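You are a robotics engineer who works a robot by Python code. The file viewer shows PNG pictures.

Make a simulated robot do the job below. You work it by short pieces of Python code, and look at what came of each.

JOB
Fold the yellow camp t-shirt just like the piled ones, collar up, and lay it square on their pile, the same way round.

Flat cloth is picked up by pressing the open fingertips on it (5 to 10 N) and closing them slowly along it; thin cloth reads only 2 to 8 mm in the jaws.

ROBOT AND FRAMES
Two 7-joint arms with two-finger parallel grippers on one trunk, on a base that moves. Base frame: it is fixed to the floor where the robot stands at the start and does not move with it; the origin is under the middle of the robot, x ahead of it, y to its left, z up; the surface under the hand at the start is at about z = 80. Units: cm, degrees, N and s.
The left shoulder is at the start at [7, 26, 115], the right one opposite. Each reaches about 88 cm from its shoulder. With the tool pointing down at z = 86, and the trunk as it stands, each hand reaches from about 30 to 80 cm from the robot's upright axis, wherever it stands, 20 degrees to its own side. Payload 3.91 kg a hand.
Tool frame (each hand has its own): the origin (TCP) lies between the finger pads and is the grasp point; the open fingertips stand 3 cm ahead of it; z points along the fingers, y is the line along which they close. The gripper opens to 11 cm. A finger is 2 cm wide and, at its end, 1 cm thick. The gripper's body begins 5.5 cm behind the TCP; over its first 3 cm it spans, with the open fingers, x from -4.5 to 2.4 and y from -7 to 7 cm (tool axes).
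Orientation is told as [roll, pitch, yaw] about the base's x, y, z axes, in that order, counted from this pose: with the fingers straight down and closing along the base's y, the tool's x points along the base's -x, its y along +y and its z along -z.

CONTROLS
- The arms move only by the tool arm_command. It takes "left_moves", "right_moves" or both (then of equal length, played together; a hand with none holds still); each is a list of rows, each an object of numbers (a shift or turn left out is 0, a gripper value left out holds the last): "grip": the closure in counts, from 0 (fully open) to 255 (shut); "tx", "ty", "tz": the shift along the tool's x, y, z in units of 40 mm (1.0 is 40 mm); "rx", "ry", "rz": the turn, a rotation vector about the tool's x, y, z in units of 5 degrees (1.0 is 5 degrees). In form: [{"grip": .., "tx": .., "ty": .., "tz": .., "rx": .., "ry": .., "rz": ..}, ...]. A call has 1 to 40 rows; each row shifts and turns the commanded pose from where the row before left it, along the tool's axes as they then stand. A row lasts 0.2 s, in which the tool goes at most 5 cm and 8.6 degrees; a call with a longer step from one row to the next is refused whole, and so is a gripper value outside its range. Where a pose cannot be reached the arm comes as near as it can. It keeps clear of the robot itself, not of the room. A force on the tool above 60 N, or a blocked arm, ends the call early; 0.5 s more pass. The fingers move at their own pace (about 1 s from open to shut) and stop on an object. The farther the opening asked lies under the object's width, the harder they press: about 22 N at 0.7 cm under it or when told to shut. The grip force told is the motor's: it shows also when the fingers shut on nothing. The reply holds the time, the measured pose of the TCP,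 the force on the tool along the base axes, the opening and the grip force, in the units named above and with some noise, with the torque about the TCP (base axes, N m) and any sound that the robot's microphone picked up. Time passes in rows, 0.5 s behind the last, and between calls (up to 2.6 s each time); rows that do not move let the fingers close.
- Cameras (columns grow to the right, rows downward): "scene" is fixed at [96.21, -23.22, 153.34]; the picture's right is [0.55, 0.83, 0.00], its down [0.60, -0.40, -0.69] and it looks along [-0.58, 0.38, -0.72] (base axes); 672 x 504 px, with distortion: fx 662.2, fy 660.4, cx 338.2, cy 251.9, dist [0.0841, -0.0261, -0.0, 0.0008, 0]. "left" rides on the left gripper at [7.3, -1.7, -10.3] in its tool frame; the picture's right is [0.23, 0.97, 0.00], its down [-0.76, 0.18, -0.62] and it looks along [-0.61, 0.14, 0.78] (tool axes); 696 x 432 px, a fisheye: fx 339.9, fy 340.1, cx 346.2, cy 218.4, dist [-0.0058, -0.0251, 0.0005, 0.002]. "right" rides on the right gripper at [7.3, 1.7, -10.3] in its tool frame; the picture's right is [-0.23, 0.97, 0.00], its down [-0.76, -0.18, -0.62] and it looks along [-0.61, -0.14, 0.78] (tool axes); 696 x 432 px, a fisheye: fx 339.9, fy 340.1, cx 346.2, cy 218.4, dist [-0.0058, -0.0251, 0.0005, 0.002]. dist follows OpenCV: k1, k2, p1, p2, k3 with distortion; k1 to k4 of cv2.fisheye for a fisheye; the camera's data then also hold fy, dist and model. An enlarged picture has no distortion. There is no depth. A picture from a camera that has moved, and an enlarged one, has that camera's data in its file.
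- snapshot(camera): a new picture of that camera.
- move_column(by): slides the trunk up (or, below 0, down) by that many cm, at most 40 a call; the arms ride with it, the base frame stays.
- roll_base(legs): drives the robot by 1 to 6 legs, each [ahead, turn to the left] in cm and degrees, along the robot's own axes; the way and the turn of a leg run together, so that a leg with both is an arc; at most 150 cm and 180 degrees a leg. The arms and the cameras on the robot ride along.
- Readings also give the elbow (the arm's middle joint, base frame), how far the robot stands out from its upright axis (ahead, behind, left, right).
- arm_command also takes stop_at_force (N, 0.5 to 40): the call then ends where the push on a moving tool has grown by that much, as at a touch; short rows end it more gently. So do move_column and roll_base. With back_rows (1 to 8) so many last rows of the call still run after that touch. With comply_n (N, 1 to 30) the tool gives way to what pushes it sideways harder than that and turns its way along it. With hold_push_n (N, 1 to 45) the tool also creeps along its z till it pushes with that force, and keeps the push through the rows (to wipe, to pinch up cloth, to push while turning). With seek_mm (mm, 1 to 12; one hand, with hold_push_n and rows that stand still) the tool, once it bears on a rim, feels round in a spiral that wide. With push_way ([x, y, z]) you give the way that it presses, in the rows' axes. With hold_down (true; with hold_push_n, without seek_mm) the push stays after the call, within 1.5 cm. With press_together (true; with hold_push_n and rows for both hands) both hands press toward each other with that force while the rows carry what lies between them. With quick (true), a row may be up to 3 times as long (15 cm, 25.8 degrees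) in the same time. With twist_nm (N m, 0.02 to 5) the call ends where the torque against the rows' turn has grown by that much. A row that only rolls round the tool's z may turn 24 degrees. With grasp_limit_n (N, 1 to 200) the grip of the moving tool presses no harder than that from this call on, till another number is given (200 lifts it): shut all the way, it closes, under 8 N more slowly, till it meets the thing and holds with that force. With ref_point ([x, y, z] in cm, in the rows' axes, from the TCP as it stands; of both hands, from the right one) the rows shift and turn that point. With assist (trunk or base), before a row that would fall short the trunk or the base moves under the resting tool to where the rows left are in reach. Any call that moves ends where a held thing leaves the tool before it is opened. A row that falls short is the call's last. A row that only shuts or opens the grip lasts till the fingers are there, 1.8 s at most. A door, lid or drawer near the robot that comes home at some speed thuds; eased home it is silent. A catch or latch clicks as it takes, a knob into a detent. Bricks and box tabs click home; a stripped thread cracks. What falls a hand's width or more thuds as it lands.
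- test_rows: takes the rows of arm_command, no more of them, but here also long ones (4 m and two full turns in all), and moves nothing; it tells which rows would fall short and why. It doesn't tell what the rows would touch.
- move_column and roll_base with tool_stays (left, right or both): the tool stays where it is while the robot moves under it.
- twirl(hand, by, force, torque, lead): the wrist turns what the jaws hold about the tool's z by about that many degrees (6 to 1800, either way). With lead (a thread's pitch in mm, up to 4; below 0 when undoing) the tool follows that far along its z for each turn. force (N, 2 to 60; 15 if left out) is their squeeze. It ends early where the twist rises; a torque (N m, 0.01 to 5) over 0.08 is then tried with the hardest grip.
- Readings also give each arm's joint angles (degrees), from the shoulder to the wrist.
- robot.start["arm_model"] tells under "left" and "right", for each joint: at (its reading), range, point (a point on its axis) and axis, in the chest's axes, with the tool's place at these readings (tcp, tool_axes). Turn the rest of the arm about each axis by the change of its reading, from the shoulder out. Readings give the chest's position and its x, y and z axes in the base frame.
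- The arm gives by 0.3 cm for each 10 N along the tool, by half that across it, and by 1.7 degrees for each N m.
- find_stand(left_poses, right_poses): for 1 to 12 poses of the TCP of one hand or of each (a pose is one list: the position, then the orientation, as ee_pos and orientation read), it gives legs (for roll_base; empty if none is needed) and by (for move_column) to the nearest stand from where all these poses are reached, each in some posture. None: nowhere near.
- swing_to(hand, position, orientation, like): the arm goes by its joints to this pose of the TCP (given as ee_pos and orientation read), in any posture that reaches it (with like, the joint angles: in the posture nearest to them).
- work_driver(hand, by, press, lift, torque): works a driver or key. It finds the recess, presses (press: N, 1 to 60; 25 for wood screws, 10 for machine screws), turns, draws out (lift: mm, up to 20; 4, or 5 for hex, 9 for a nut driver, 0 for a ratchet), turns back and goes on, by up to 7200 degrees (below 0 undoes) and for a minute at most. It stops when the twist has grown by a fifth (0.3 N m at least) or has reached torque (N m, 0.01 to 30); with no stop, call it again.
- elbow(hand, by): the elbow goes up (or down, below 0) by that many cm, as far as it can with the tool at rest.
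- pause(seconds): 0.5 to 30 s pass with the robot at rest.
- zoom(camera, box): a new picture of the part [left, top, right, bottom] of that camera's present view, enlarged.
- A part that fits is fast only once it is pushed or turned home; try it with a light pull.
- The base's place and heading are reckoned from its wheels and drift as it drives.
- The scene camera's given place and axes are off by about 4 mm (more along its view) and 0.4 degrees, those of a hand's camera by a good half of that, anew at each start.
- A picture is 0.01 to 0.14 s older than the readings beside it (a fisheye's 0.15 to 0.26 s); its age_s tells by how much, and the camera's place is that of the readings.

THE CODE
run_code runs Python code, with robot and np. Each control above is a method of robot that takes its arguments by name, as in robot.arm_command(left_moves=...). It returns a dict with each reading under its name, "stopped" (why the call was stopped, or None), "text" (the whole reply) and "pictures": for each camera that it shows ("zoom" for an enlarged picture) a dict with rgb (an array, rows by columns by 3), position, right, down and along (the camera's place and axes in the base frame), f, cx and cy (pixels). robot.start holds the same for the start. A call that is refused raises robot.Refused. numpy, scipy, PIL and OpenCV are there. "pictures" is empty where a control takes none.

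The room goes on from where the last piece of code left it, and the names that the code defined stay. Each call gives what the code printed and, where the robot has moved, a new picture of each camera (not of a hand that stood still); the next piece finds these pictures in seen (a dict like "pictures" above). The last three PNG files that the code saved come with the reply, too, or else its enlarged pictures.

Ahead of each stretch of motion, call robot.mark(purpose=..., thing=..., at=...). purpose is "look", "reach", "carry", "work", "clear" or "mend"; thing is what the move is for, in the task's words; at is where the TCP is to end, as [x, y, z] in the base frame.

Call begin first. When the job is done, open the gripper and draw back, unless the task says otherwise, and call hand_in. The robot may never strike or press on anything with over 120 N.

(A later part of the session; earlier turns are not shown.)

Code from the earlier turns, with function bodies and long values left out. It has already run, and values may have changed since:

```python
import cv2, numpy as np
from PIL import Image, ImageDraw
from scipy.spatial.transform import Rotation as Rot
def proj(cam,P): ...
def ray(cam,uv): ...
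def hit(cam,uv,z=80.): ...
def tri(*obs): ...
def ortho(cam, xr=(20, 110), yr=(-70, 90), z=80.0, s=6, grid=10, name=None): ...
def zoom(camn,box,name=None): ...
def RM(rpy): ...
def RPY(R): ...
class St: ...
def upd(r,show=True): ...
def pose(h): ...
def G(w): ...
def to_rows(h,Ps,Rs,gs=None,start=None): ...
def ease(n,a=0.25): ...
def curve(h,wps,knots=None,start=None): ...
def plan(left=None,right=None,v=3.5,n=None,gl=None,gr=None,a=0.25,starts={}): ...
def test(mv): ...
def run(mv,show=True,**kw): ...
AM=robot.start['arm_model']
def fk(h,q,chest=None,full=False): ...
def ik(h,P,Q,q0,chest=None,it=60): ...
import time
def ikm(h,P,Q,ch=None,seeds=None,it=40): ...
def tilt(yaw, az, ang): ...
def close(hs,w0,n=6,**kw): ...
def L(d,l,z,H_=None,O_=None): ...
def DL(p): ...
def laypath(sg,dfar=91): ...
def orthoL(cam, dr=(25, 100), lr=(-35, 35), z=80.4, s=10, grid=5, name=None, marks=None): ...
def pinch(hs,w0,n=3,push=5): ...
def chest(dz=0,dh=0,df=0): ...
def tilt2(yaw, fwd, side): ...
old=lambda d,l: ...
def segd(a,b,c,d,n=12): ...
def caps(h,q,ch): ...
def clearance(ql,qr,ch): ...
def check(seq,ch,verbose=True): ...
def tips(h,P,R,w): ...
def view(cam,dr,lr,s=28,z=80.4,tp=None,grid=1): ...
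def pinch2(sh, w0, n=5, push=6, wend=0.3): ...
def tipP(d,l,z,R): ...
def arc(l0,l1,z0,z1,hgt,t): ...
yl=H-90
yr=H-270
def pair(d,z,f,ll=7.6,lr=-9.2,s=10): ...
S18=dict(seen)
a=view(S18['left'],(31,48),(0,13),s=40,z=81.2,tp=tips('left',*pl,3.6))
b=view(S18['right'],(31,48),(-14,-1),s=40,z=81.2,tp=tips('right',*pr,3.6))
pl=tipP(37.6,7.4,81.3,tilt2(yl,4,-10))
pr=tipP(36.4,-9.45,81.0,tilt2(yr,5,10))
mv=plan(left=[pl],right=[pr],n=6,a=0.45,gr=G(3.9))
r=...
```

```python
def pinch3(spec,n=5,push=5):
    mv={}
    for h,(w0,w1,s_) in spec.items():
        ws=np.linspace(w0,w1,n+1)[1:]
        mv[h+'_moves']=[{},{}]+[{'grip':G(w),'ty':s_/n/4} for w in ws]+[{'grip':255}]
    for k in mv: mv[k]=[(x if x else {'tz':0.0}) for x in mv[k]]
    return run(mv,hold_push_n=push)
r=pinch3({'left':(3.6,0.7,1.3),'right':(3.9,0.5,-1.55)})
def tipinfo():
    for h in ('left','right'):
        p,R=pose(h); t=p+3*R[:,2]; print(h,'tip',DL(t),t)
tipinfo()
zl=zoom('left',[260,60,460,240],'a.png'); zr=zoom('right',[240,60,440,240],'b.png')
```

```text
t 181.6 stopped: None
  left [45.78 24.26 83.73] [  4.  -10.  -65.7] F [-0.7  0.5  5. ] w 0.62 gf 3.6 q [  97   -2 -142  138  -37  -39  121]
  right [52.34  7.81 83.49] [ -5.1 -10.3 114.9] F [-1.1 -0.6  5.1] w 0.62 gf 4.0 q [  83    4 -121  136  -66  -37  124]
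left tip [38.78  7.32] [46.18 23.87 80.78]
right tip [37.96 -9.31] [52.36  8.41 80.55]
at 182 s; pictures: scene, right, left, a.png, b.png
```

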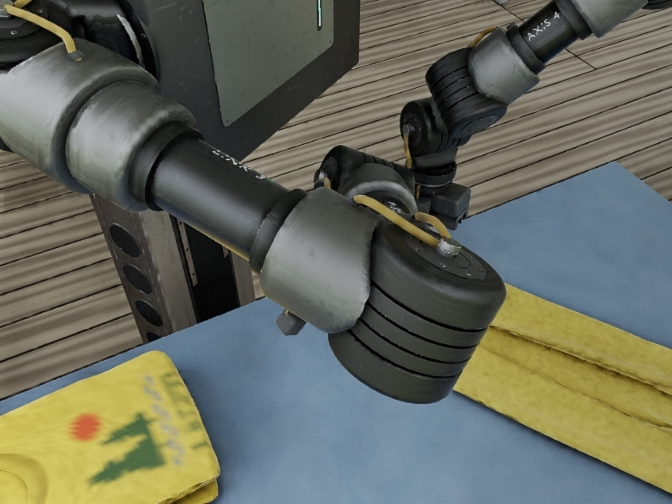

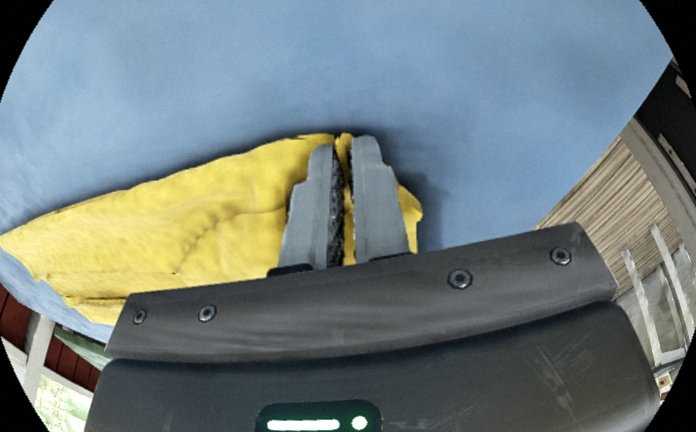

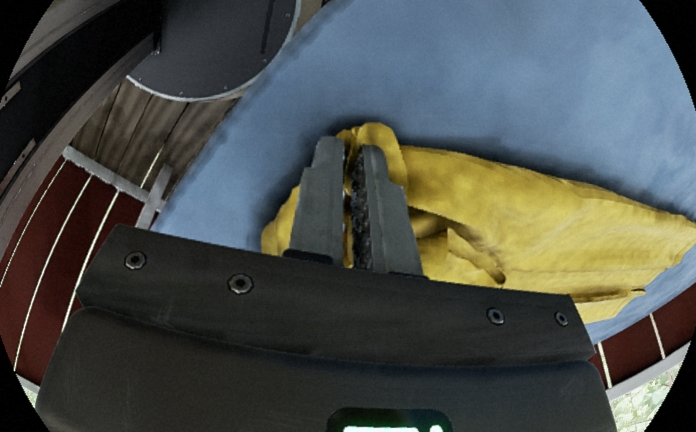

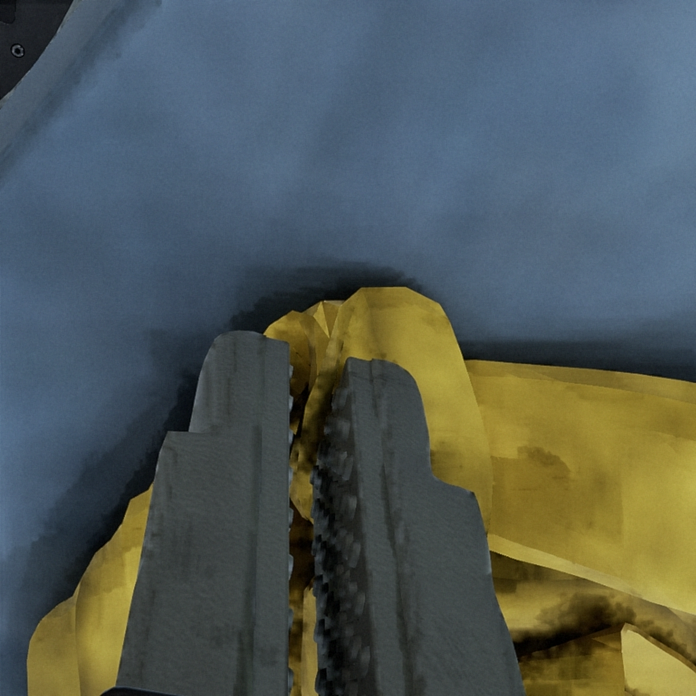

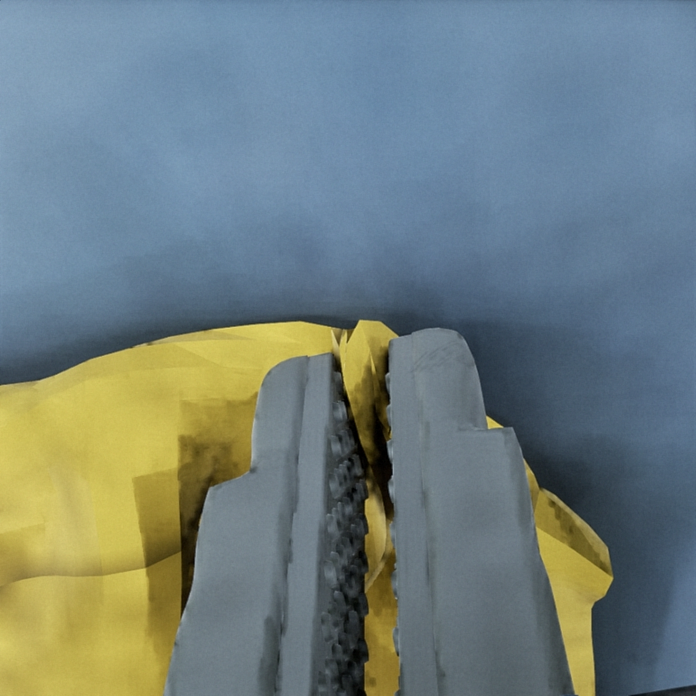

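```python
WL=[];WR=[]
for d,z,f in [(39.1,84,2),(41.5,87.5,-2),(47,89.7,-8),(57,89.7,-12),(67,88,-10),(73.5,85.5,-5),(76.8,83.8,-2)]:
    t=(d-38.4)/39
    WL.append(tipP(d+0.4-0.8*t,7.32+0.95*t,z,tilt2(yl,f,-10-3*t))); WR.append(tipP(d-0.4+0.8*t,-9.31+0.95*t,z,tilt2(yr,f,10+3*t)))
robot.mark(purpose='work',thing='yellow camp t-shirt: fold the collar half over',at=WL[-1][0].tolist())
mv=plan(left=WL,right=WR,v=2.7,gl=255,gr=255)
r=robot.test_rows(**mv); print(len(mv['left_moves']),r['text'])
if 'every row' in r['text']: r=run(mv)
```

```text
22 every row is in reach
t 187.4 stopped: None
  left [79.85 41.19 86.57] [ -2.  -12.9 -65.1] F [ 0.1 -0.2 -0.2] w 0.29 gf 21.8 q [  90    4 -129   48  -48   34   58]
  right [88.12 24.95 86.53] [  2.2 -12.9 114.4] F [-0.3  0.2 -0.4] w 0.42 gf 22.1 q [  85  -12 -140   24  -47   50   57]
at 187 s; pictures: scene, right, left
```

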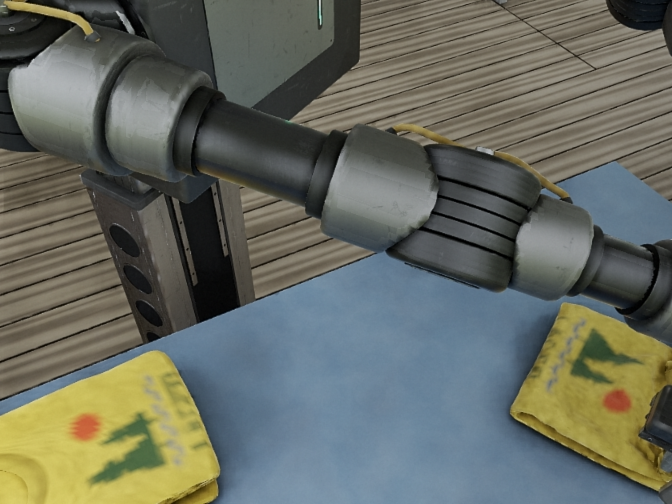

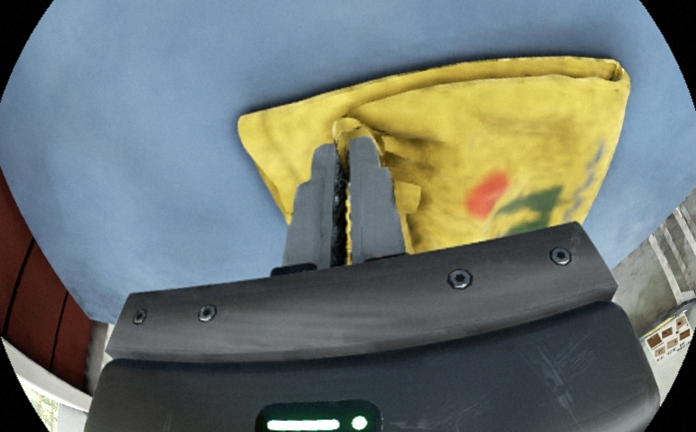

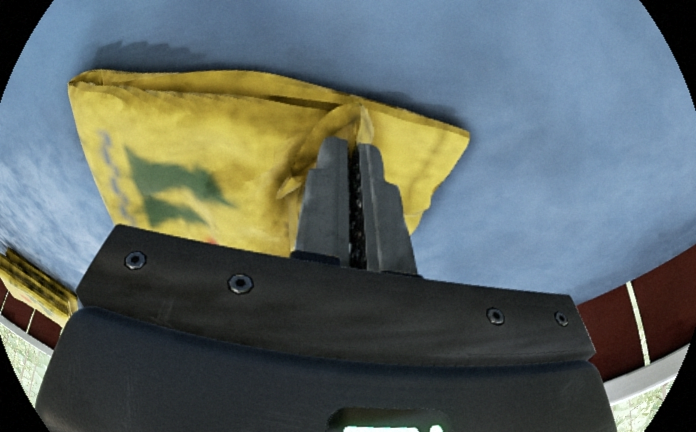

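```python
S19=dict(seen)
a=view(S19['left'],(55,90),(-2,14),s=22,z=81.2)
b=view(S19['right'],(55,90),(-14,2),s=22,z=81.2)
zs=zoom('scene',[495,285,672,480],'b.png')
c=view(zs,(55,90),(-14,14),s=22,z=82)
Image.fromarray(np.hstack([a,b,c])).save('a.png')
zl=zoom('left',[250,70,480,260],'c.png')
tipinfo()
```

```text
left tip [76.5   8.38] [80.04 40.54 83.65]
right tip [77.25 -8.49] [87.74 25.51 83.61]
at 191 s; pictures: b.png, a.png, c.png
```

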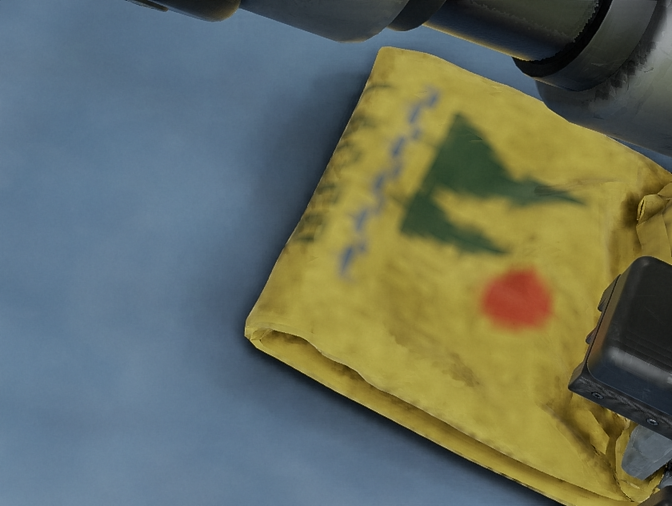

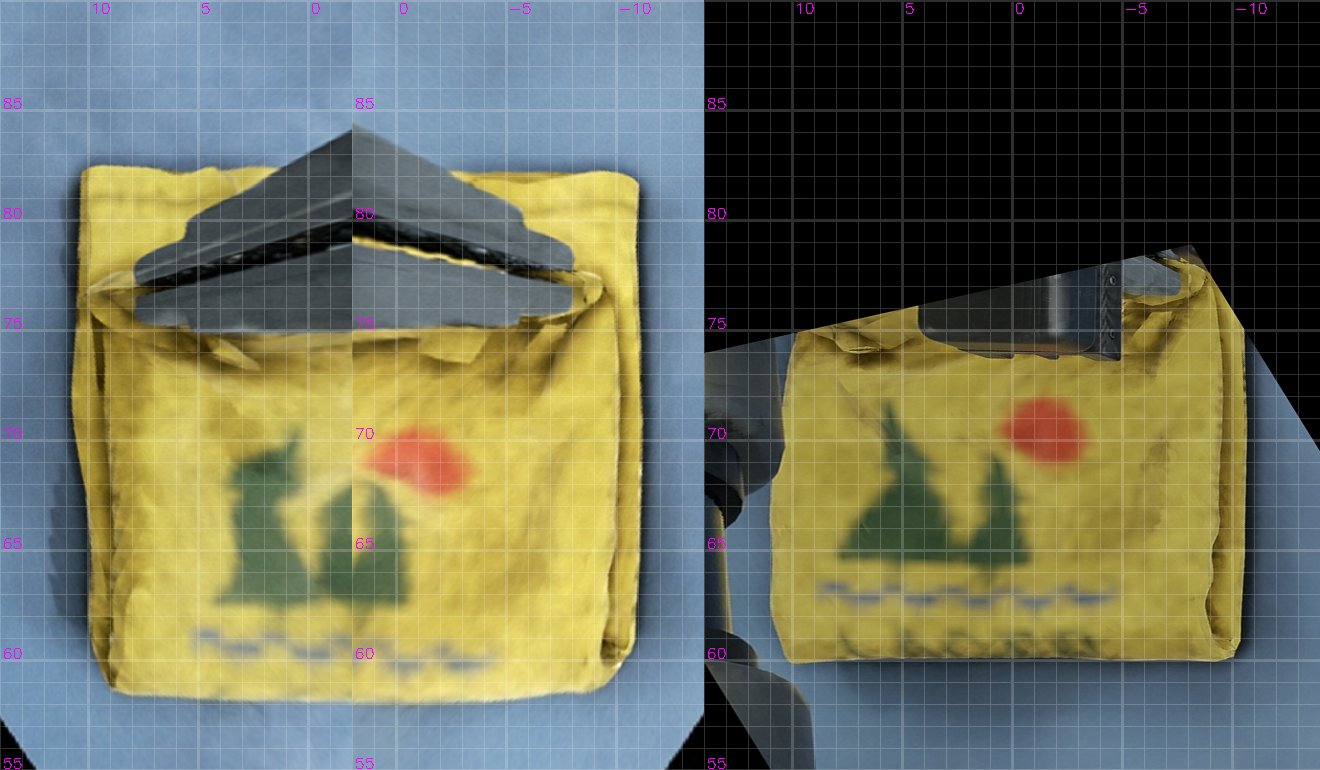

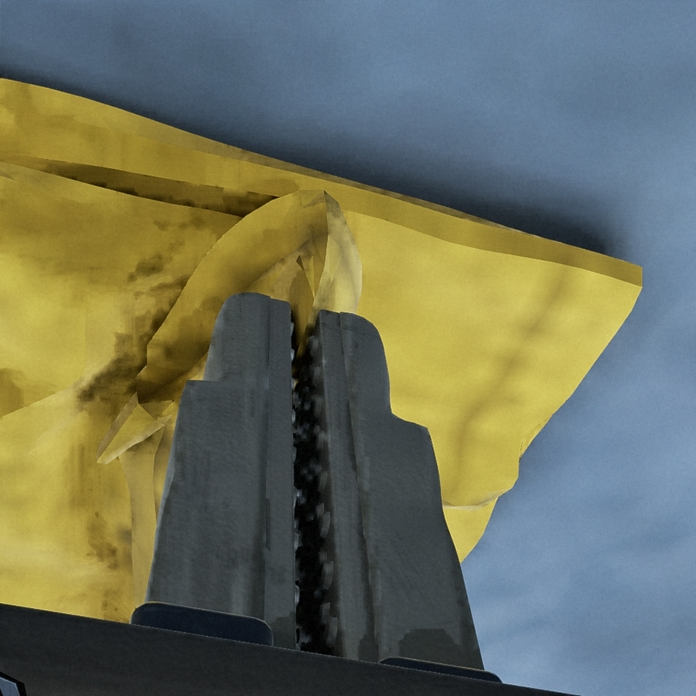

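```python
Rl=tilt2(yl,4,-14); Rr=tilt2(yr,5,15)
mv=plan(left=[tipP(78.2,8.35,83.7,Rl),tipP(79.3,8.3,82.7,Rl)],right=[tipP(78.8,-8.55,83.7,Rr),tipP(79.9,-8.6,82.6,Rr)],n=5)
r=robot.test_rows(**mv); print(len(mv['left_moves']),r['text'])
if 'every row' in r['text']: r=run(mv)
S20=dict(seen)
```

```text
5 every row is in reach
t 194.5 stopped: None
  left [82.1  42.19 85.62] [  3.9 -13.9 -65.5] F [ 0.2 -0.3  1.2] w 0.29 gf 22.1 q [  88    4 -128   45  -44   30   57]
  right [90.26 25.74 85.52] [ -5.3 -14.8 114.7] F [-0.4  0.3  0.3] w 0.42 gf 21.7 q [  83   -9 -131   24  -47   39   53]
at 195 s; pictures: scene, right, left
```

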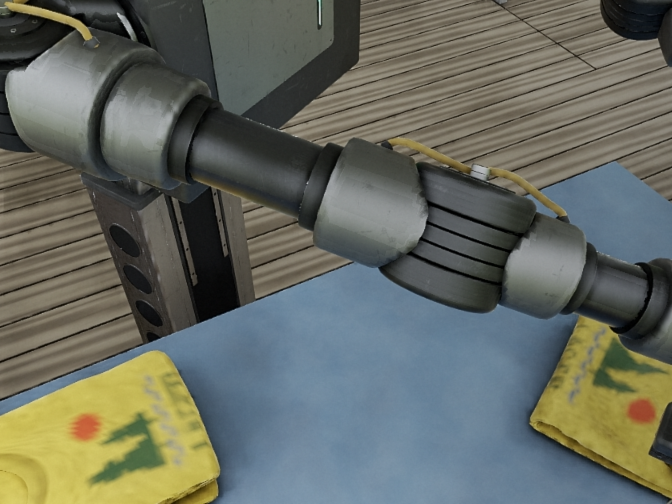

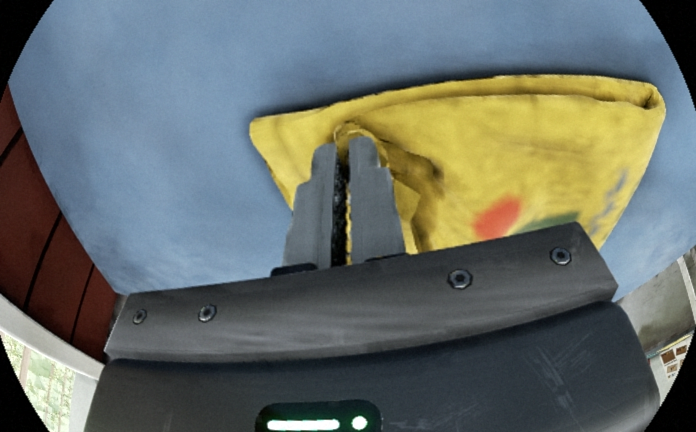

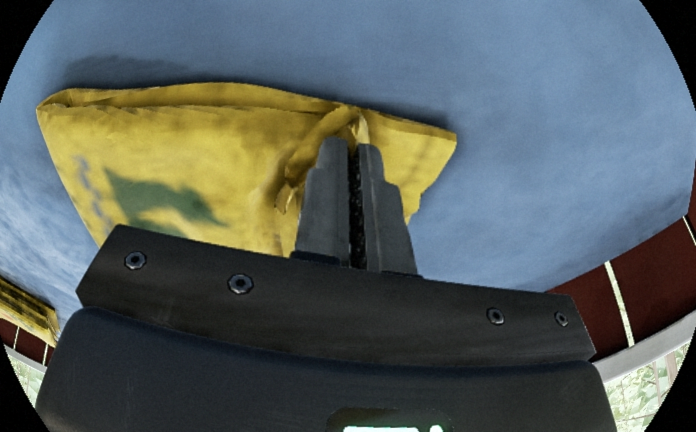

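```python
S20=dict(seen)
a=view(S20['left'],(55,90),(-2,14),s=22,z=81.2)
b=view(S20['right'],(55,90),(-14,2),s=22,z=81.2)
zs=zoom('scene',[495,285,672,480])
c=view(zs,(55,90),(-14,14),s=22,z=82)
Image.fromarray(np.hstack([a,b,c])).save('a.png'); tipinfo()
```

```text
left tip [79.27  8.31] [82.58 41.62 82.71]
right tip [79.91 -8.56] [90.19 26.55 82.63]
at 197 s; pictures: a.png
```

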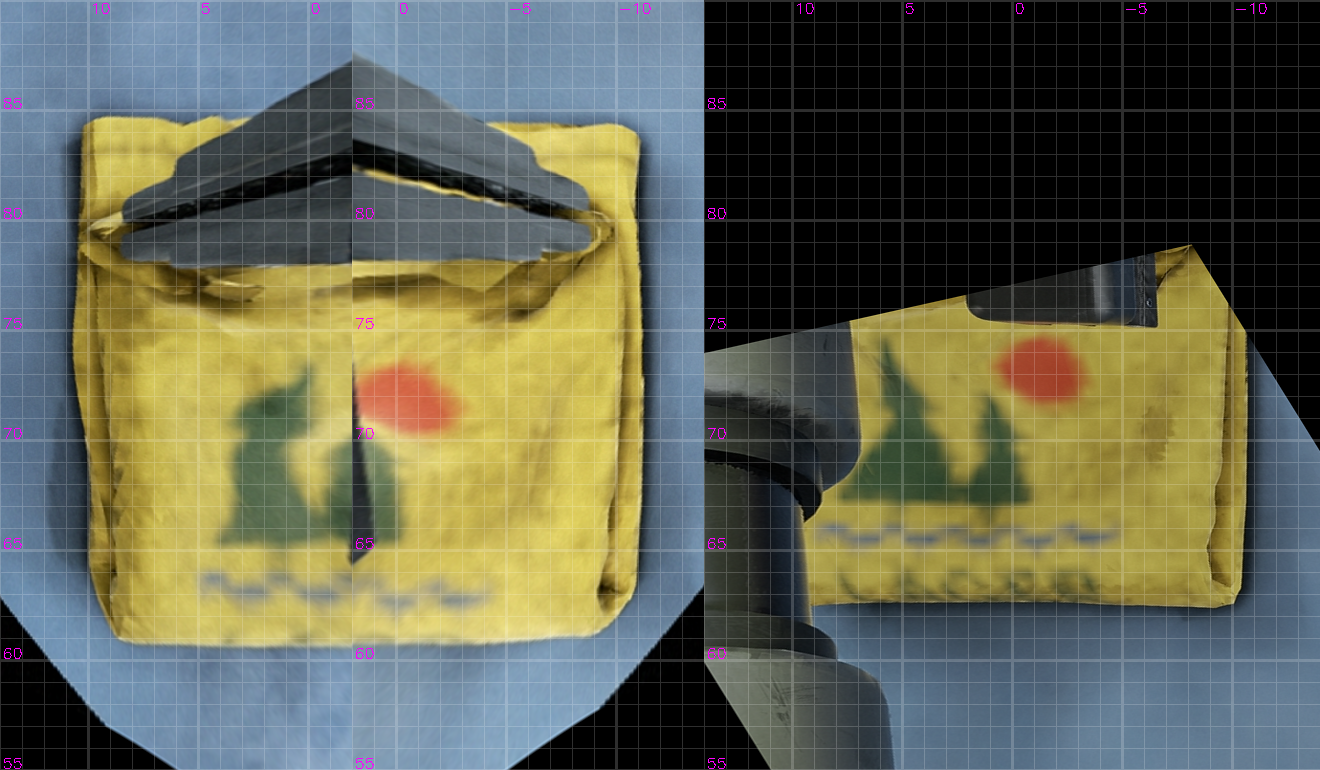

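```python
WL=[];WR=[]
for d,z,f in [(79.0,86.5,6),(78.4,90.5,8),(80.2,91,11),(81.6,87,14),(82.1,83.0,16)]:
    WL.append(tipP(d-0.3,8.3,z,tilt2(yl,f,-15))); WR.append(tipP(d+0.3,-8.6,z,tilt2(yr,f,16)))
robot.mark(purpose='mend',thing='yellow camp t-shirt: even the shoulders with the hem',at=WL[-1][0].tolist())
mv=plan(left=WL,right=WR,v=2.2)
r=robot.test_rows(**mv); print(len(mv['left_moves']),r['text'])
if 'every row' in r['text']:
    r=run(mv)
    cl=r['pictures']['left']; cr=r['pictures']['right']
    a=view(cl,(57,92),(-2,14),s=22,z=81.2); b=view(cr,(57,92),(-14,2),s=22,z=81.2)
    zs=zoom('scene',[495,285,672,480]); c=view(zs,(57,92),(-14,14),s=22,z=82)
    Image.fromarray(np.hstack([a,b,c])).save('a.png'); tipinfo()
```

```text
11 every row is in reach
t 199.9 stopped: None
  left [83.82 43.1  85.78] [ 16.3 -15.3 -65.5] F [0.5 0.  1.1] w 0.29 gf 22.5 q [  88   11 -123   57  -39   11   60]
  right [92.05 26.55 85.69] [-16.  -16.1 114.5] F [0.  0.2 0.9] w 0.4 gf 22.1 q [  84   -1 -116   39  -45   15   51]
Traceback (most recent call last):
  File "code81", line 10, in <module>
    cl=r['pictures']['left']; cr=r['pictures']['right']
       ~~~~~~~~~~~~~^^^^^^^^
KeyError: 'left'
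at 200 s; pictures: scene, right, left
```

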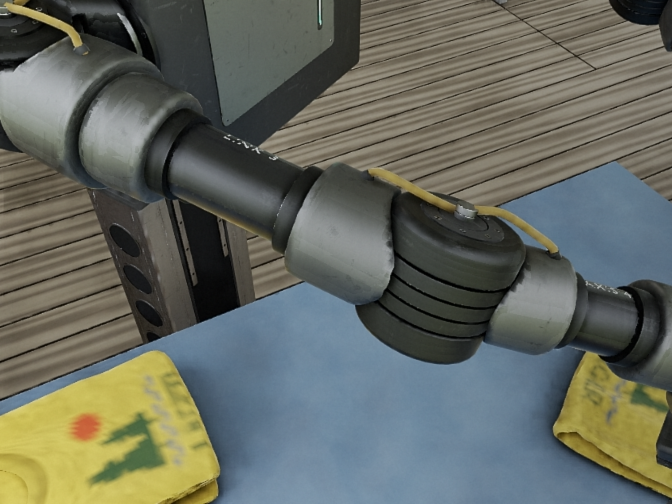

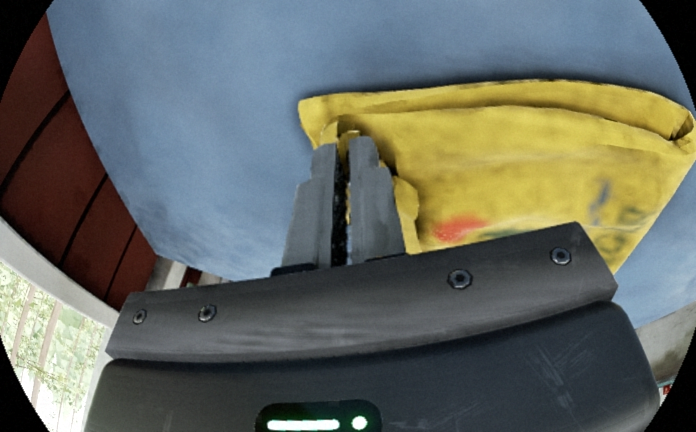

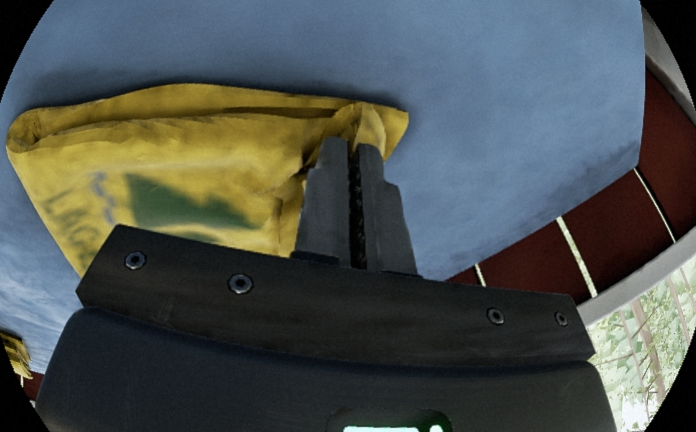

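```python
S21=dict(seen)
a=view(S21['left'],(57,92),(-2,14),s=22,z=81.2); b=view(S21['right'],(57,92),(-14,2),s=22,z=81.2)
zs=zoom('scene',[520,330,672,490]); c=view(zs,(57,92),(-14,14),s=22,z=82)
Image.fromarray(np.hstack([a,b,c])).save('a.png'); tipinfo()
```

```text
left tip [81.85  8.38] [84.9  42.76 83.  ]
right tip [82.43 -8.54] [92.47 27.62 82.92]
at 203 s; pictures: a.png
```

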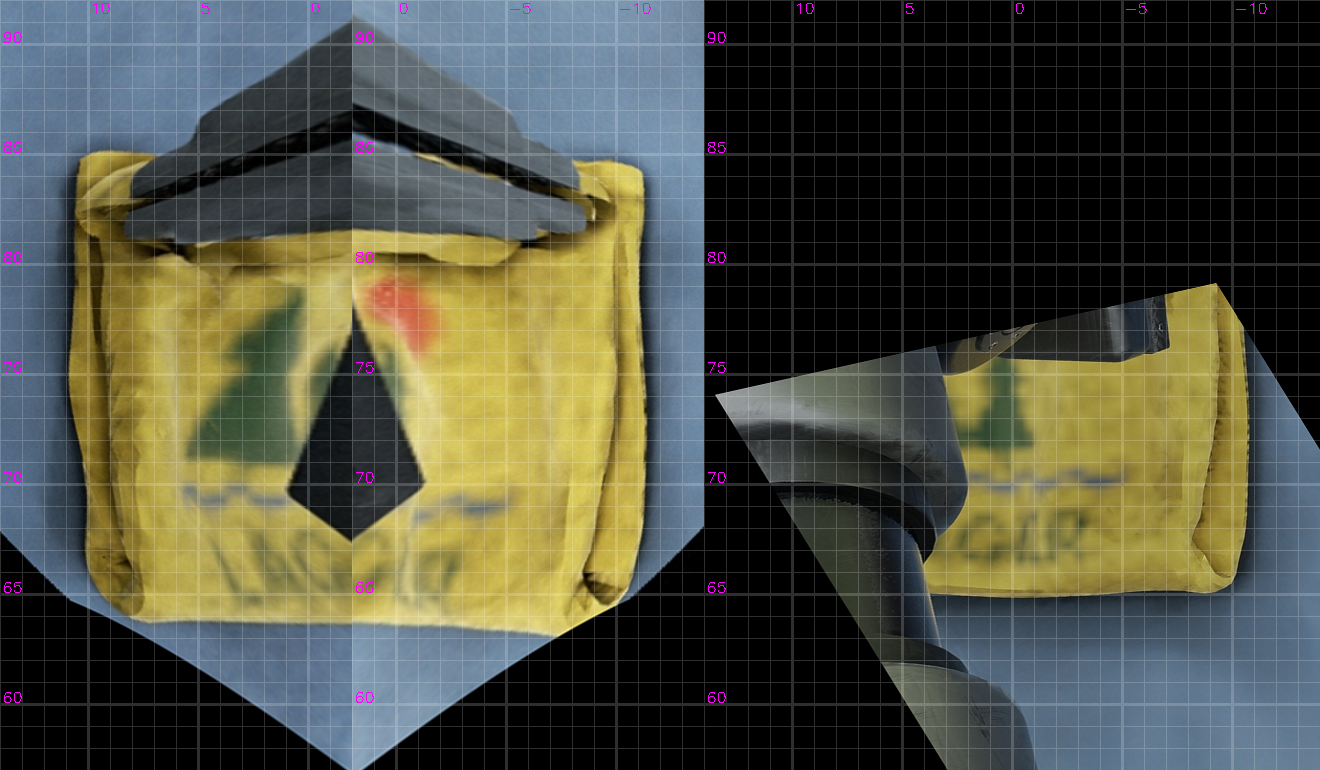

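```python
Rl=tilt2(yl,19,-15); Rr=tilt2(yr,19,16)
m1=plan(left=[tipP(83.5,8.4,82.9,Rl)],right=[tipP(84.0,-8.6,82.8,Rr)],n=3)
r=robot.test_rows(**m1); print(r['text'])
r=run(m1,show=False)
robot.mark(purpose='clear',thing='shoulders of the yellow camp t-shirt',at=L(84,9,92).tolist())
r=run(plan(left=[tipP(84.2,8.4,83.15,Rl)],right=[tipP(84.7,-8.6,83.05,Rr)],n=3,gl=G(2.2),gr=G(2.2)),show=False)
Rl=tilt2(yl,27,-15); Rr=tilt2(yr,27,16)
mv=plan(left=[tipP(87.3,8.4,83.8,Rl),tipP(87,10,89,Rl),(L(77,14,99),tilt2(yl,18,-8))],right=[tipP(87.6,-8.6,83.7,Rr),tipP(87,-10,89,Rr),(L(77,-14,99),tilt2(yr,18,8))],v=3.0)
r=robot.test_rows(**mv); print(len(mv['left_moves']),r['text'])
if 'every row' in r['text']: r=run(mv)
```

```text
every row is in reach
9 every row is in reach
t 210.5 stopped: None
  left [78.13 45.94 99.  ] [ 17.9  -8.2 -65.3] F [ 0.6  0.  -0.1] w 2.19 gf 0.1 q [ 107   20 -123   82  -50    6   68]
  right [89.78 20.48 98.95] [-18.1  -8.1 114.4] F [ 0.1  0.  -0.4] w 2.21 gf 0.0 q [ 101   12 -112   73  -58    4   64]
at 210 s; pictures: scene, right, left
```

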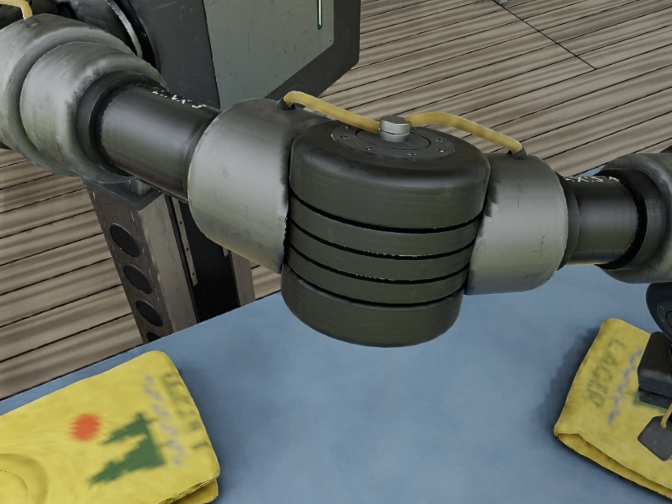

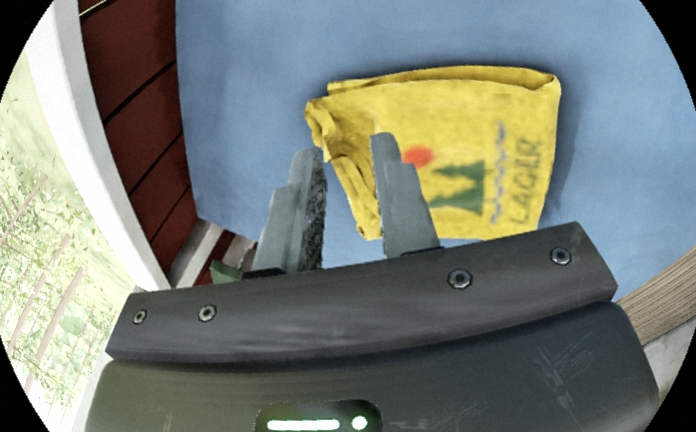

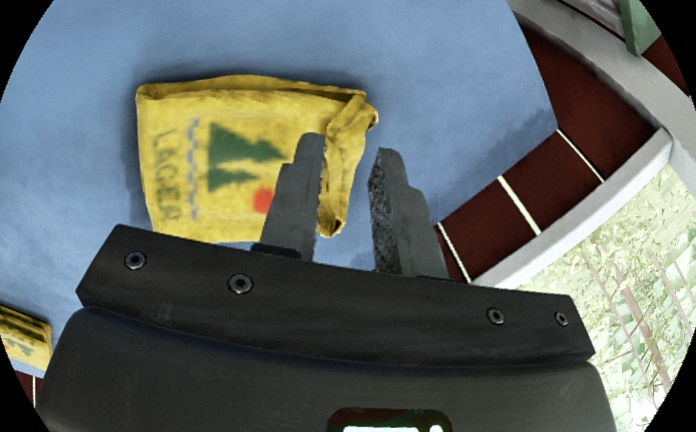

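```python
S22=dict(seen)
zl=zoom('left',[270,75,400,245],'b.png'); zr=zoom('right',[285,70,430,250],'c.png')
a=view(S22['left'],(60,94),(-13,13),s=22,z=82.5); b=view(S22['right'],(60,94),(-13,13),s=22,z=82.5)
Image.fromarray(np.hstack([a,b])).save('a.png')
```

```text
at 210 s; pictures: b.png, c.png, a.png
```

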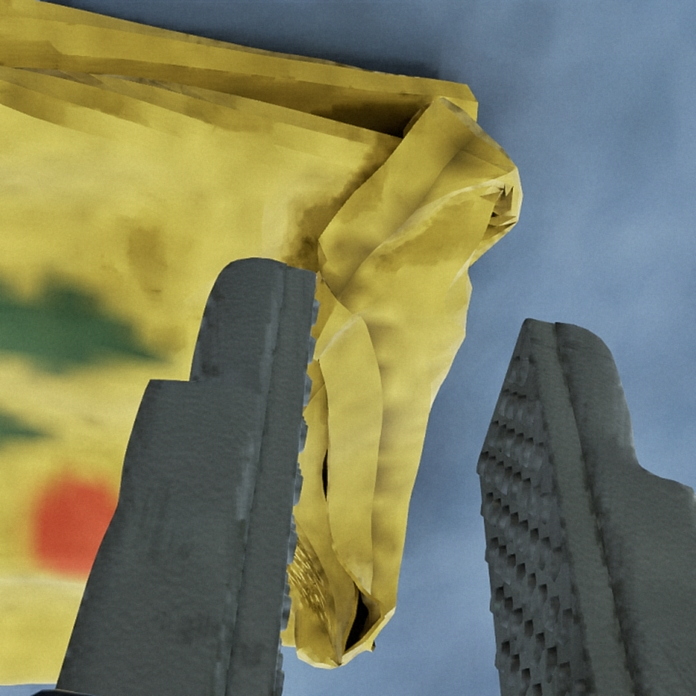

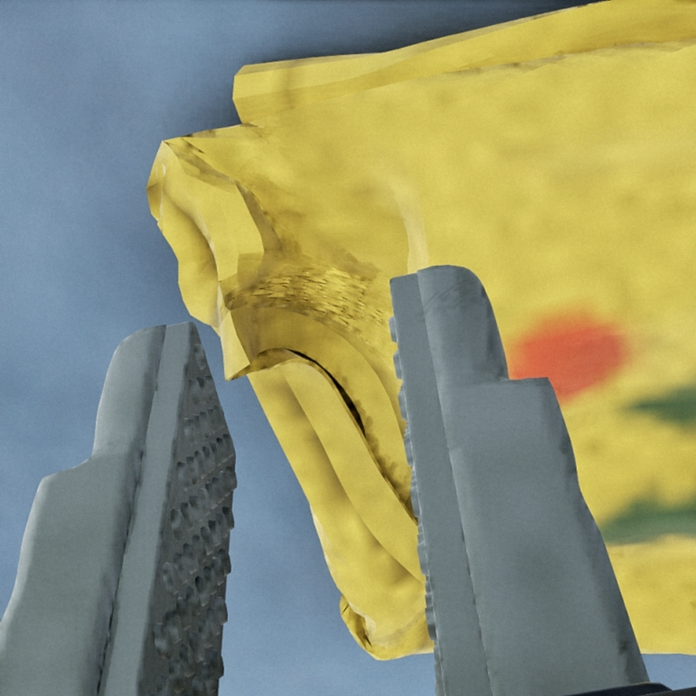

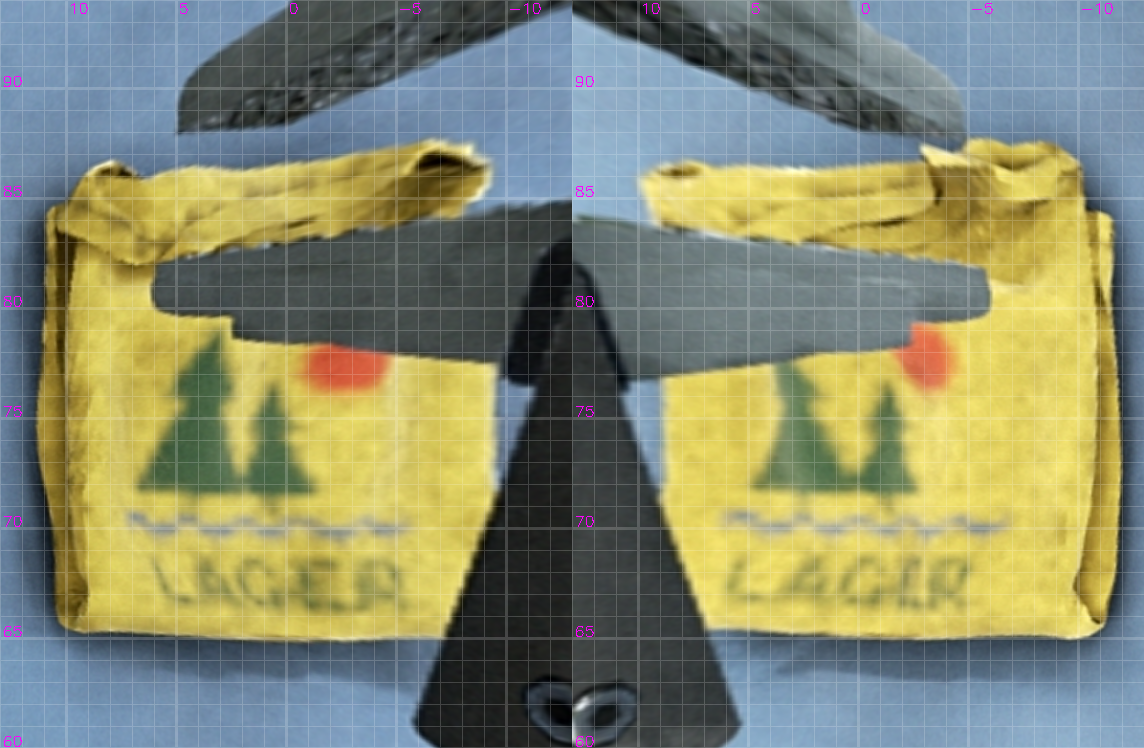

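```python
HP=-93.6; OP=np.array([52.5,-15.0])   # pile frame: origin mid of the fold end, forward = toward the collar
def LP(d,l,z): return L(d,l,z,HP,OP)
def oriP(h,f,s,H_=None):
    H_=HP if H_ is None else H_
    a=np.radians(H_); u=np.array([np.cos(a),np.sin(a),0])
    yaw=H_-90 if h=='left' else H_-270
    return Rot.from_rotvec(u*np.radians(-s if h=='left' else s)).as_matrix()@tilt(yaw,H_,f)
def pairP(d,z,f,s=10,w=7.6):
    out=[]
    for h,sg in (('left',1),('right',-1)):
        R=oriP(h,f,s); out.append((LP(d,sg*w,z)-3*R[:,2],R))
    return tuple(out)
def chestAt(x,y,hd,z): return np.array([x,y,z],float),Rot.from_euler('z',hd,degrees=True).as_matrix()
def check2(seq,ch):
    ql=[107,20,-123,82,-50,6,68]; qr=[101,12,-112,73,-58,4,64]; worst=0; cl=99; mg=99; Q=[]
    rg=np.array(AM['left']['range'])
    for (pl,Rl),(pr,Rr) in seq:
        ql,el,al=ik('left',pl,Rl,ql,ch,25); qr,er,ar=ik('right',pr,Rr,qr,ch,25)
        worst=max(worst,el+al,er+ar); cl=min(cl,clearance(ql,qr,ch)); Q.append((ql.round(0),qr.round(0)))
        for q in (ql,qr): mg=min(mg,np.min(np.minimum(q-rg[:,0],rg[:,1]-q)))
        if worst>1: break
    return round(float(worst),1),round(float(cl),1),round(float(mg),1),Q
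seq=[pairP(26,111,15),pairP(14,98,30),pairP(2.5,88,45)]
t0=time.time(); res=[]
for x,y in ((23,4),(17,8),(12,10),(22,14),(16,16),(22,24),(16,26)):
    for hd in (-35,-45,-55,-65):
        w,c,m,Q=check2(seq,chestAt(x,y,hd,123)); res.append((x,y,hd,w,c,m))
        if w<1: print(x,y,hd,w,c,m)
print(time.time()-t0)
```

```text
1.6742579936981201
at 210 s; pictures: none, as the robot has not moved
```

```python
for x,y,hd in ((23,4,-45),(17,8,-45),(22,24,-60),(10,10,-45)):
    ch=chestAt(x,y,hd,123); print(x,y,hd)
    for pp in (pairP(26,111,15),pairP(26,111,35),pairP(14,98,30),pairP(2.5,88,45),pairP(2.5,88,30)):
        o=[]
        for h,(P,R) in zip(('left','right'),pp):
            q,e,a=ikm(h,P,R,ch,seeds=[[107,20,-123,82,-50,6,68],[90,40,-90,100,-50,0,90]]); o.append((q.round(0),round(float(e+a),1)))
        print('   ',o)
```

```text
23 4 -45
    [(array([ 118.,   -2., -108.,   74.,  -60.,   32.,   38.]), 0.0), (array([ 135.,   20., -113.,  130.,  -68.,   13.,  155.]), 0.0)]
    [(array([111.,  12., -99.,  96., -50.,   4.,  46.]), 0.0), (array([ 141.,    1., -121.,  135.,  -70.,    7.,  172.]), 0.8)]
    [(array([  99.,   25., -102.,  119.,  -51.,  -11.,   45.]), 0.0), (array([ 125.,  -22., -118.,  136.,  -70.,   -2.,  172.]), 28.0)]
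    [(array([  68.,   50., -101.,  134.,  -25.,  -37.,    6.]), 0.0), (array([  98.,  -23., -122.,  120.,  -84.,   -3.,  172.]), 41.3)]
    [(array([  81.,   40., -103.,  132.,  -48.,  -28.,   32.]), 0.0), (array([ 101.,  -23., -118.,  124.,  -84.,   -7.,  172.]), 34.0)]
17 8 -45
    [(array([ 115.,   -9., -118.,   49.,  -60.,   46.,   23.]), 0.0), (array([ 131.,   17., -116.,  113.,  -69.,   14.,  142.]), 0.0)]
    [(array([ 109.,   10., -101.,   80.,  -49.,   13.,   34.]), 0.0), (array([ 135.,    2., -123.,  119.,  -73.,    5.,  158.]), 0.0)]
    [(array([  98.,   25., -102.,  104.,  -49.,   -3.,   33.]), 0.0), (array([ 119.,  -14., -119.,  122.,  -76.,   -2.,  172.]), 9.6)]
    [(array([  73.,   49., -101.,  123.,  -25.,  -24.,    6.]), 0.0), (array([  97.,  -23., -125.,  105.,  -84.,   -5.,  172.]), 27.4)]
    [(array([  83.,   41., -102.,  118.,  -46.,  -17.,   23.]), 0.0), (array([ 100.,  -23., -119.,  111.,  -84.,   -8.,  172.]), 18.3)]
22 24 -60
    [(array([ 106.,  -16., -147.,   16.,   -9.,   77.,   68.]), 19.0), (array([ 120.,   11., -117.,   77.,  -69.,   17.,  101.]), 0.0)]
    [(array([ 107.,    4., -104.,   54.,  -52.,   17.,   30.]), 0.0), (array([ 123.,    6., -120.,   91.,  -71.,   -3.,  118.]), 0.0)]
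    [(array([  97.,   22., -102.,   89.,  -51.,   -3.,   37.]), 0.0), (array([ 113.,   -2., -120.,  106.,  -72.,  -13.,  142.]), 0.0)]
    [(array([  75.,   43., -101.,  116.,  -26.,  -33.,   19.]), 0.0), (array([  98.,  -23., -130.,  104.,  -84.,  -20.,  172.]), 10.5)]
    [(array([  84.,   36., -102.,  109.,  -46.,  -20.,   34.]), 0.0), (array([ 101.,  -18., -123.,  108.,  -78.,  -20.,  164.]), 0.0)]
10 10 -45
    [(array([ 112.,  -15., -145.,   31.,  -35.,   69.,   33.]), 0.0), (array([ 126.,   10., -117.,   95.,  -70.,   16.,  132.]), 0.0)]
    [(array([ 108.,    8., -104.,   62.,  -50.,   23.,   22.]), 0.0), (array([ 130.,   -3., -124.,  100.,  -74.,    7.,  145.]), 0.0)]
    [(array([  97.,   26., -103.,   90.,  -49.,    6.,   22.]), 0.0), (array([ 115.,  -15., -120.,  104.,  -76.,   -1.,  165.]), 0.0)]
    [(array([  76.,   50., -101.,  110.,  -25.,  -11.,    3.]), 0.0), (array([  95.,  -23., -127.,   86.,  -84.,   -7.,  172.]), 25.6)]
    [(array([  84.,   42., -102.,  105.,  -44.,   -6.,   13.]), 0.0), (array([  98.,  -23., -119.,   93.,  -84.,   -8.,  172.]), 10.1)]
at 210 s; pictures: none, as the robot has not moved
```

```python
def oriP(h,f,s,H_=None,flip=False):
    H_=HP if H_ is None else H_
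    a=np.radians(H_); u=np.array([np.cos(a),np.sin(a),0])
    yaw=H_-90 if (h=='left')!=flip else H_-270
    return Rot.from_rotvec(u*np.radians(-s if h=='left' else s)).as_matrix()@tilt(yaw,H_,f)
def pairP(d,z,f,s=(10,10),w=7.6,flipR=False):
    out=[]
    for h,sg,s_ in (('left',1,s[0]),('right',-1,s[1])):
        R=oriP(h,f,s_,flip=(flipR and h=='right')); out.append((LP(d,sg*w,z)-3*R[:,2],R))
    return tuple(out)
def check3(seq,ch,flipR):
    ql=[107,10,-105,70,-50,10,30]; qr=[120,5,-118,90,-70,0,-50 if flipR else 125]; worst=0; cl=99; mg=99; Q=[]
    rg=np.array(AM['left']['range'])
    for (pl,Rl),(pr,Rr) in seq:
        ql,el,al=ik('left',pl,Rl,ql,ch,22); qr,er,ar=ik('right',pr,Rr,qr,ch,22)
        worst=max(worst,el+al,er+ar); Q.append((ql.round(0),qr.round(0)))
        if worst>1: break
        cl=min(cl,clearance(ql,qr,ch))
        for q in (ql,qr): mg=min(mg,np.min(np.minimum(q-rg[:,0],rg[:,1]-q)))
    return round(float(worst),1),round(float(cl),1),round(float(mg),1),Q
t0=time.time()
for flipR in (False,True):
    seq=[pairP(26,111,30,(14,4),flipR=flipR),pairP(14,98,33,(14,4),flipR=flipR),pairP(2.5,88,38,(16,2),flipR=flipR)]
    iron=[pairP(23,87,0,(16,6),6.5,flipR)]
    for x,y in ((23,4),(17,7),(11,9),(22,11),(16,14),(22,17),(16,21),(22,23)):
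        for hd in (-45,-55,-62,-70):
            ch=chestAt(x,y,hd,123); w,c,m,Q=check3(seq,ch,flipR)
            if w<1: print(flipR,(x,y,hd),w,c,m,'iron',check3(iron,ch,flipR)[:3])
print(time.time()-t0)
```

```text
3.1482677459716797
at 210 s; pictures: none, as the robot has not moved
```

```python
for x,y,hd in ((22,23,-62),(22,17,-62),(16,14,-55)):
  ch=chestAt(x,y,hd,123); print(x,y,hd)
  for s in ((14,4),(10,12),(6,20)):
    for pp in (pairP(26,111,30,s),pairP(2.5,88,38,s)):
        o=[]
        for h,(P,R) in zip(('left','right'),pp):
            q,e,a=ikm(h,P,R,ch,seeds=[[107,20,-123,82,-50,6,68],[90,40,-90,100,-50,0,90]]); o.append((q.round(0),round(float(e+a),1)))
        P,R=pp[1]; R2=R@np.diag([-1.,-1,1]); q,e,a=ikm('right',P,R2,ch,seeds=[[107,20,-123,82,-50,6,-50],[90,40,-90,100,-50,0,0]])
        print('   ',s,o,q.round(0),round(e+a,1))
```

```text
22 23 -62
    (14, 4) [(array([ 108.,    6., -106.,   52.,  -55.,   25.,   30.]), 0.0), (array([ 123.,    1., -121.,   81.,  -72.,    8.,  110.]), 0.0)] [ 123.    0. -122.   82.  -71.    8.  -70.] 0.0
    (14, 4) [(array([  78.,   46., -100.,  116.,  -34.,  -25.,   27.]), 0.0), (array([ 100.,  -23., -125.,  100.,  -84.,  -14.,  164.]), 10.1)] [ 100.  -23. -126.  101.  -83.  -14.  -15.] 11.0
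    (10, 12) [(array([ 109.,    5., -106.,   53.,  -56.,   21.,   30.]), 0.0), (array([ 122.,    7., -117.,   89.,  -70.,   -0.,  115.]), 0.0)] [ 122.    7. -117.   89.  -69.    0.  -65.] 0.0
    (10, 12) [(array([  79.,   44., -101.,  117.,  -37.,  -30.,   28.]), 0.0), (array([  99.,  -23., -125.,  106.,  -84.,  -22.,  172.]), 6.4)] [ 100.  -23. -127.  106.  -83.  -22.   -6.] 9.0
    (6, 20) [(array([ 109.,    4., -106.,   54.,  -58.,   18.,   29.]), 0.0), (array([ 120.,   13., -112.,   95.,  -68.,   -8.,  119.]), 0.0)] [ 120.   13. -113.   95.  -67.   -7.  -61.] 0.0
    (6, 20) [(array([  79.,   43., -101.,  118.,  -40.,  -34.,   29.]), 0.0), (array([  98.,  -23., -127.,  111.,  -84.,  -30.,  172.]), 9.3)] [ 100.  -23. -128.  111.  -84.  -29.    4.] 8.8
22 17 -62
    (14, 4) [(array([ 110.,   17., -103.,   75.,  -54.,   16.,   39.]), 0.0), (array([ 127.,   -2., -120.,   93.,  -71.,    9.,  122.]), 0.0)] [ 128.   -2. -121.   93.  -71.    9.  -58.] 0.0
    (14, 4) [(array([  75.,   53., -100.,  126.,  -34.,  -30.,   26.]), 0.0), (array([ 100.,  -23., -123.,  104.,  -84.,  -11.,  172.]), 20.3)] [ 101.  -23. -124.  104.  -84.  -10.   -5.] 23.6
    (10, 12) [(array([ 111.,   16., -104.,   76.,  -56.,   13.,   39.]), 0.0), (array([ 126.,    4., -117.,  100.,  -70.,    1.,  128.]), 0.0)] [ 127.    4. -118.  100.  -69.    1.  -52.] 0.0
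    (10, 12) [(array([  76.,   51., -101.,  127.,  -37.,  -34.,   27.]), 0.0), (array([  99.,  -23., -123.,  109.,  -84.,  -19.,  172.]), 13.1)] [ 101.  -23. -125.  110.  -84.  -17.    6.] 23.3
    (6, 20) [(array([ 112.,   15., -104.,   77.,  -57.,   10.,   39.]), 0.0), (array([ 124.,    9., -113.,  106.,  -68.,   -7.,  132.]), 0.0)] [ 125.    9. -115.  106.  -67.   -7.  -48.] 0.0
    (6, 20) [(array([  77.,   50., -101.,  129.,  -40.,  -39.,   29.]), 0.0), (array([  98.,  -23., -125.,  114.,  -84.,  -26.,  172.]), 18.0)] [ 100.  -23. -128.  115.  -84.  -24.   17.] 25.5
16 14 -55
    (14, 4) [(array([ 109.,   13., -104.,   67.,  -54.,   23.,   30.]), 0.0), (array([ 128.,   -4., -122.,   92.,  -72.,   12.,  128.]), 0.0)] [ 129.   -4. -123.   92.  -72.   12.  -52.] 0.0
    (14, 4) [(array([  77.,   53., -101.,  118.,  -33.,  -18.,   17.]), 0.0), (array([  99.,  -23., -123.,   94.,  -84.,   -6.,  172.]), 25.1)] [ 100.  -23. -124.   95.  -84.   -5.   -7.] 26.5
    (10, 12) [(array([ 110.,   13., -104.,   69.,  -55.,   19.,   30.]), 0.0), (array([ 127.,    2., -118.,   99.,  -71.,    3.,  135.]), 0.0)] [ 128.    1. -120.   99.  -70.    4.  -45.] 0.0
    (10, 12) [(array([  78.,   52., -101.,  120.,  -35.,  -22.,   17.]), 0.0), (array([  98.,  -23., -122.,  100.,  -84.,  -14.,  172.]), 15.7)] [ 100.  -23. -125.  101.  -84.  -12.    3.] 25.6
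    (6, 20) [(array([ 111.,   12., -105.,   70.,  -56.,   16.,   30.]), 0.0), (array([ 126.,    7., -115.,  105.,  -70.,   -5.,  140.]), 0.0)] [ 127.    6. -117.  106.  -68.   -5.  -39.] 0.0
    (6, 20) [(array([  78.,   51., -101.,  122.,  -36.,  -27.,   17.]), 0.0), (array([  97.,  -23., -123.,  105.,  -84.,  -22.,  172.]), 16.7)] [ 100.  -23. -126.  106.  -84.  -19.   15.] 26.9
at 210 s; pictures: none, as the robot has not moved
```

```python
t0=time.time()
for f in (20,26,32):
    seq=[pairP(26,111,22,(10,12)),pairP(14,98,f,(10,12)),pairP(2.5,88,f,(10,12))]
    iron=[pairP(24,87,0,(16,10),6.5)]
    for x,y in ((23,4),(17,7),(11,9),(22,11),(16,14),(22,17),(16,21),(22,23),(22,29)):
        for hd in (-38,-45,-52,-58,-64):
            ch=chestAt(x,y,hd,123); w,c,m,Q=check3(seq,ch,False)
            if w<1: print(f,(x,y,hd),w,c,m,'iron',check3(iron,ch,False)[:3],Q[-1][1])
print(time.time()-t0)
```

```text
20 (16, 14, -52) 0.0 9.6 0.3 iron (29.2, 99.0, 99.0) [  99.  -19. -116.  108.  -77.  -16.  172.]
20 (16, 14, -58) 0.6 9.6 0.0 iron (5.4, 99.0, 99.0) [  98.  -23. -114.  102.  -78.  -16.  164.]
20 (22, 17, -58) 0.0 9.6 0.9 iron (14.6, 99.0, 99.0) [ 101.  -17. -118.  116.  -75.  -20.  171.]
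20 (22, 17, -64) 0.0 9.6 2.8 iron (0.0, 9.0, 10.1) [  99.  -20. -115.  111.  -76.  -19.  163.]
20 (16, 21, -58) 0.0 8.5 8.6 iron (29.9, 99.0, 99.0) [  97.  -14. -115.  100.  -74.  -18.  153.]
20 (16, 21, -64) 0.0 9.6 3.9 iron (27.8, 99.0, 99.0) [  95.  -19. -112.   93.  -75.  -18.  145.]
20 (22, 23, -58) 0.0 9.1 9.0 iron (30.5, 99.0, 99.0) [ 100.   -8. -118.  113.  -73.  -21.  159.]
20 (22, 23, -64) 0.0 9.6 10.9 iron (28.1, 99.0, 99.0) [  98.  -12. -115.  107.  -73.  -21.  151.]
26 (16, 21, -58) 0.0 8.5 3.5 iron (29.9, 99.0, 99.0) [  98.  -20. -118.   99.  -78.  -19.  158.]
26 (22, 23, -58) 0.0 9.1 6.0 iron (30.5, 99.0, 99.0) [ 101.  -14. -121.  113.  -76.  -22.  166.]
26 (22, 23, -64) 0.0 9.3 5.5 iron (28.1, 99.0, 99.0) [  99.  -18. -118.  107.  -76.  -22.  158.]
32 (22, 23, -58) 0.9 9.0 0.0 iron (30.5, 99.0, 99.0) [ 101.  -20. -124.  112.  -80.  -22.  172.]
32 (22, 23, -64) 0.2 9.0 0.0 iron (28.1, 99.0, 99.0) [  99.  -23. -122.  106.  -80.  -23.  165.]
6.129832744598389
at 210 s; pictures: none, as the robot has not moved
```

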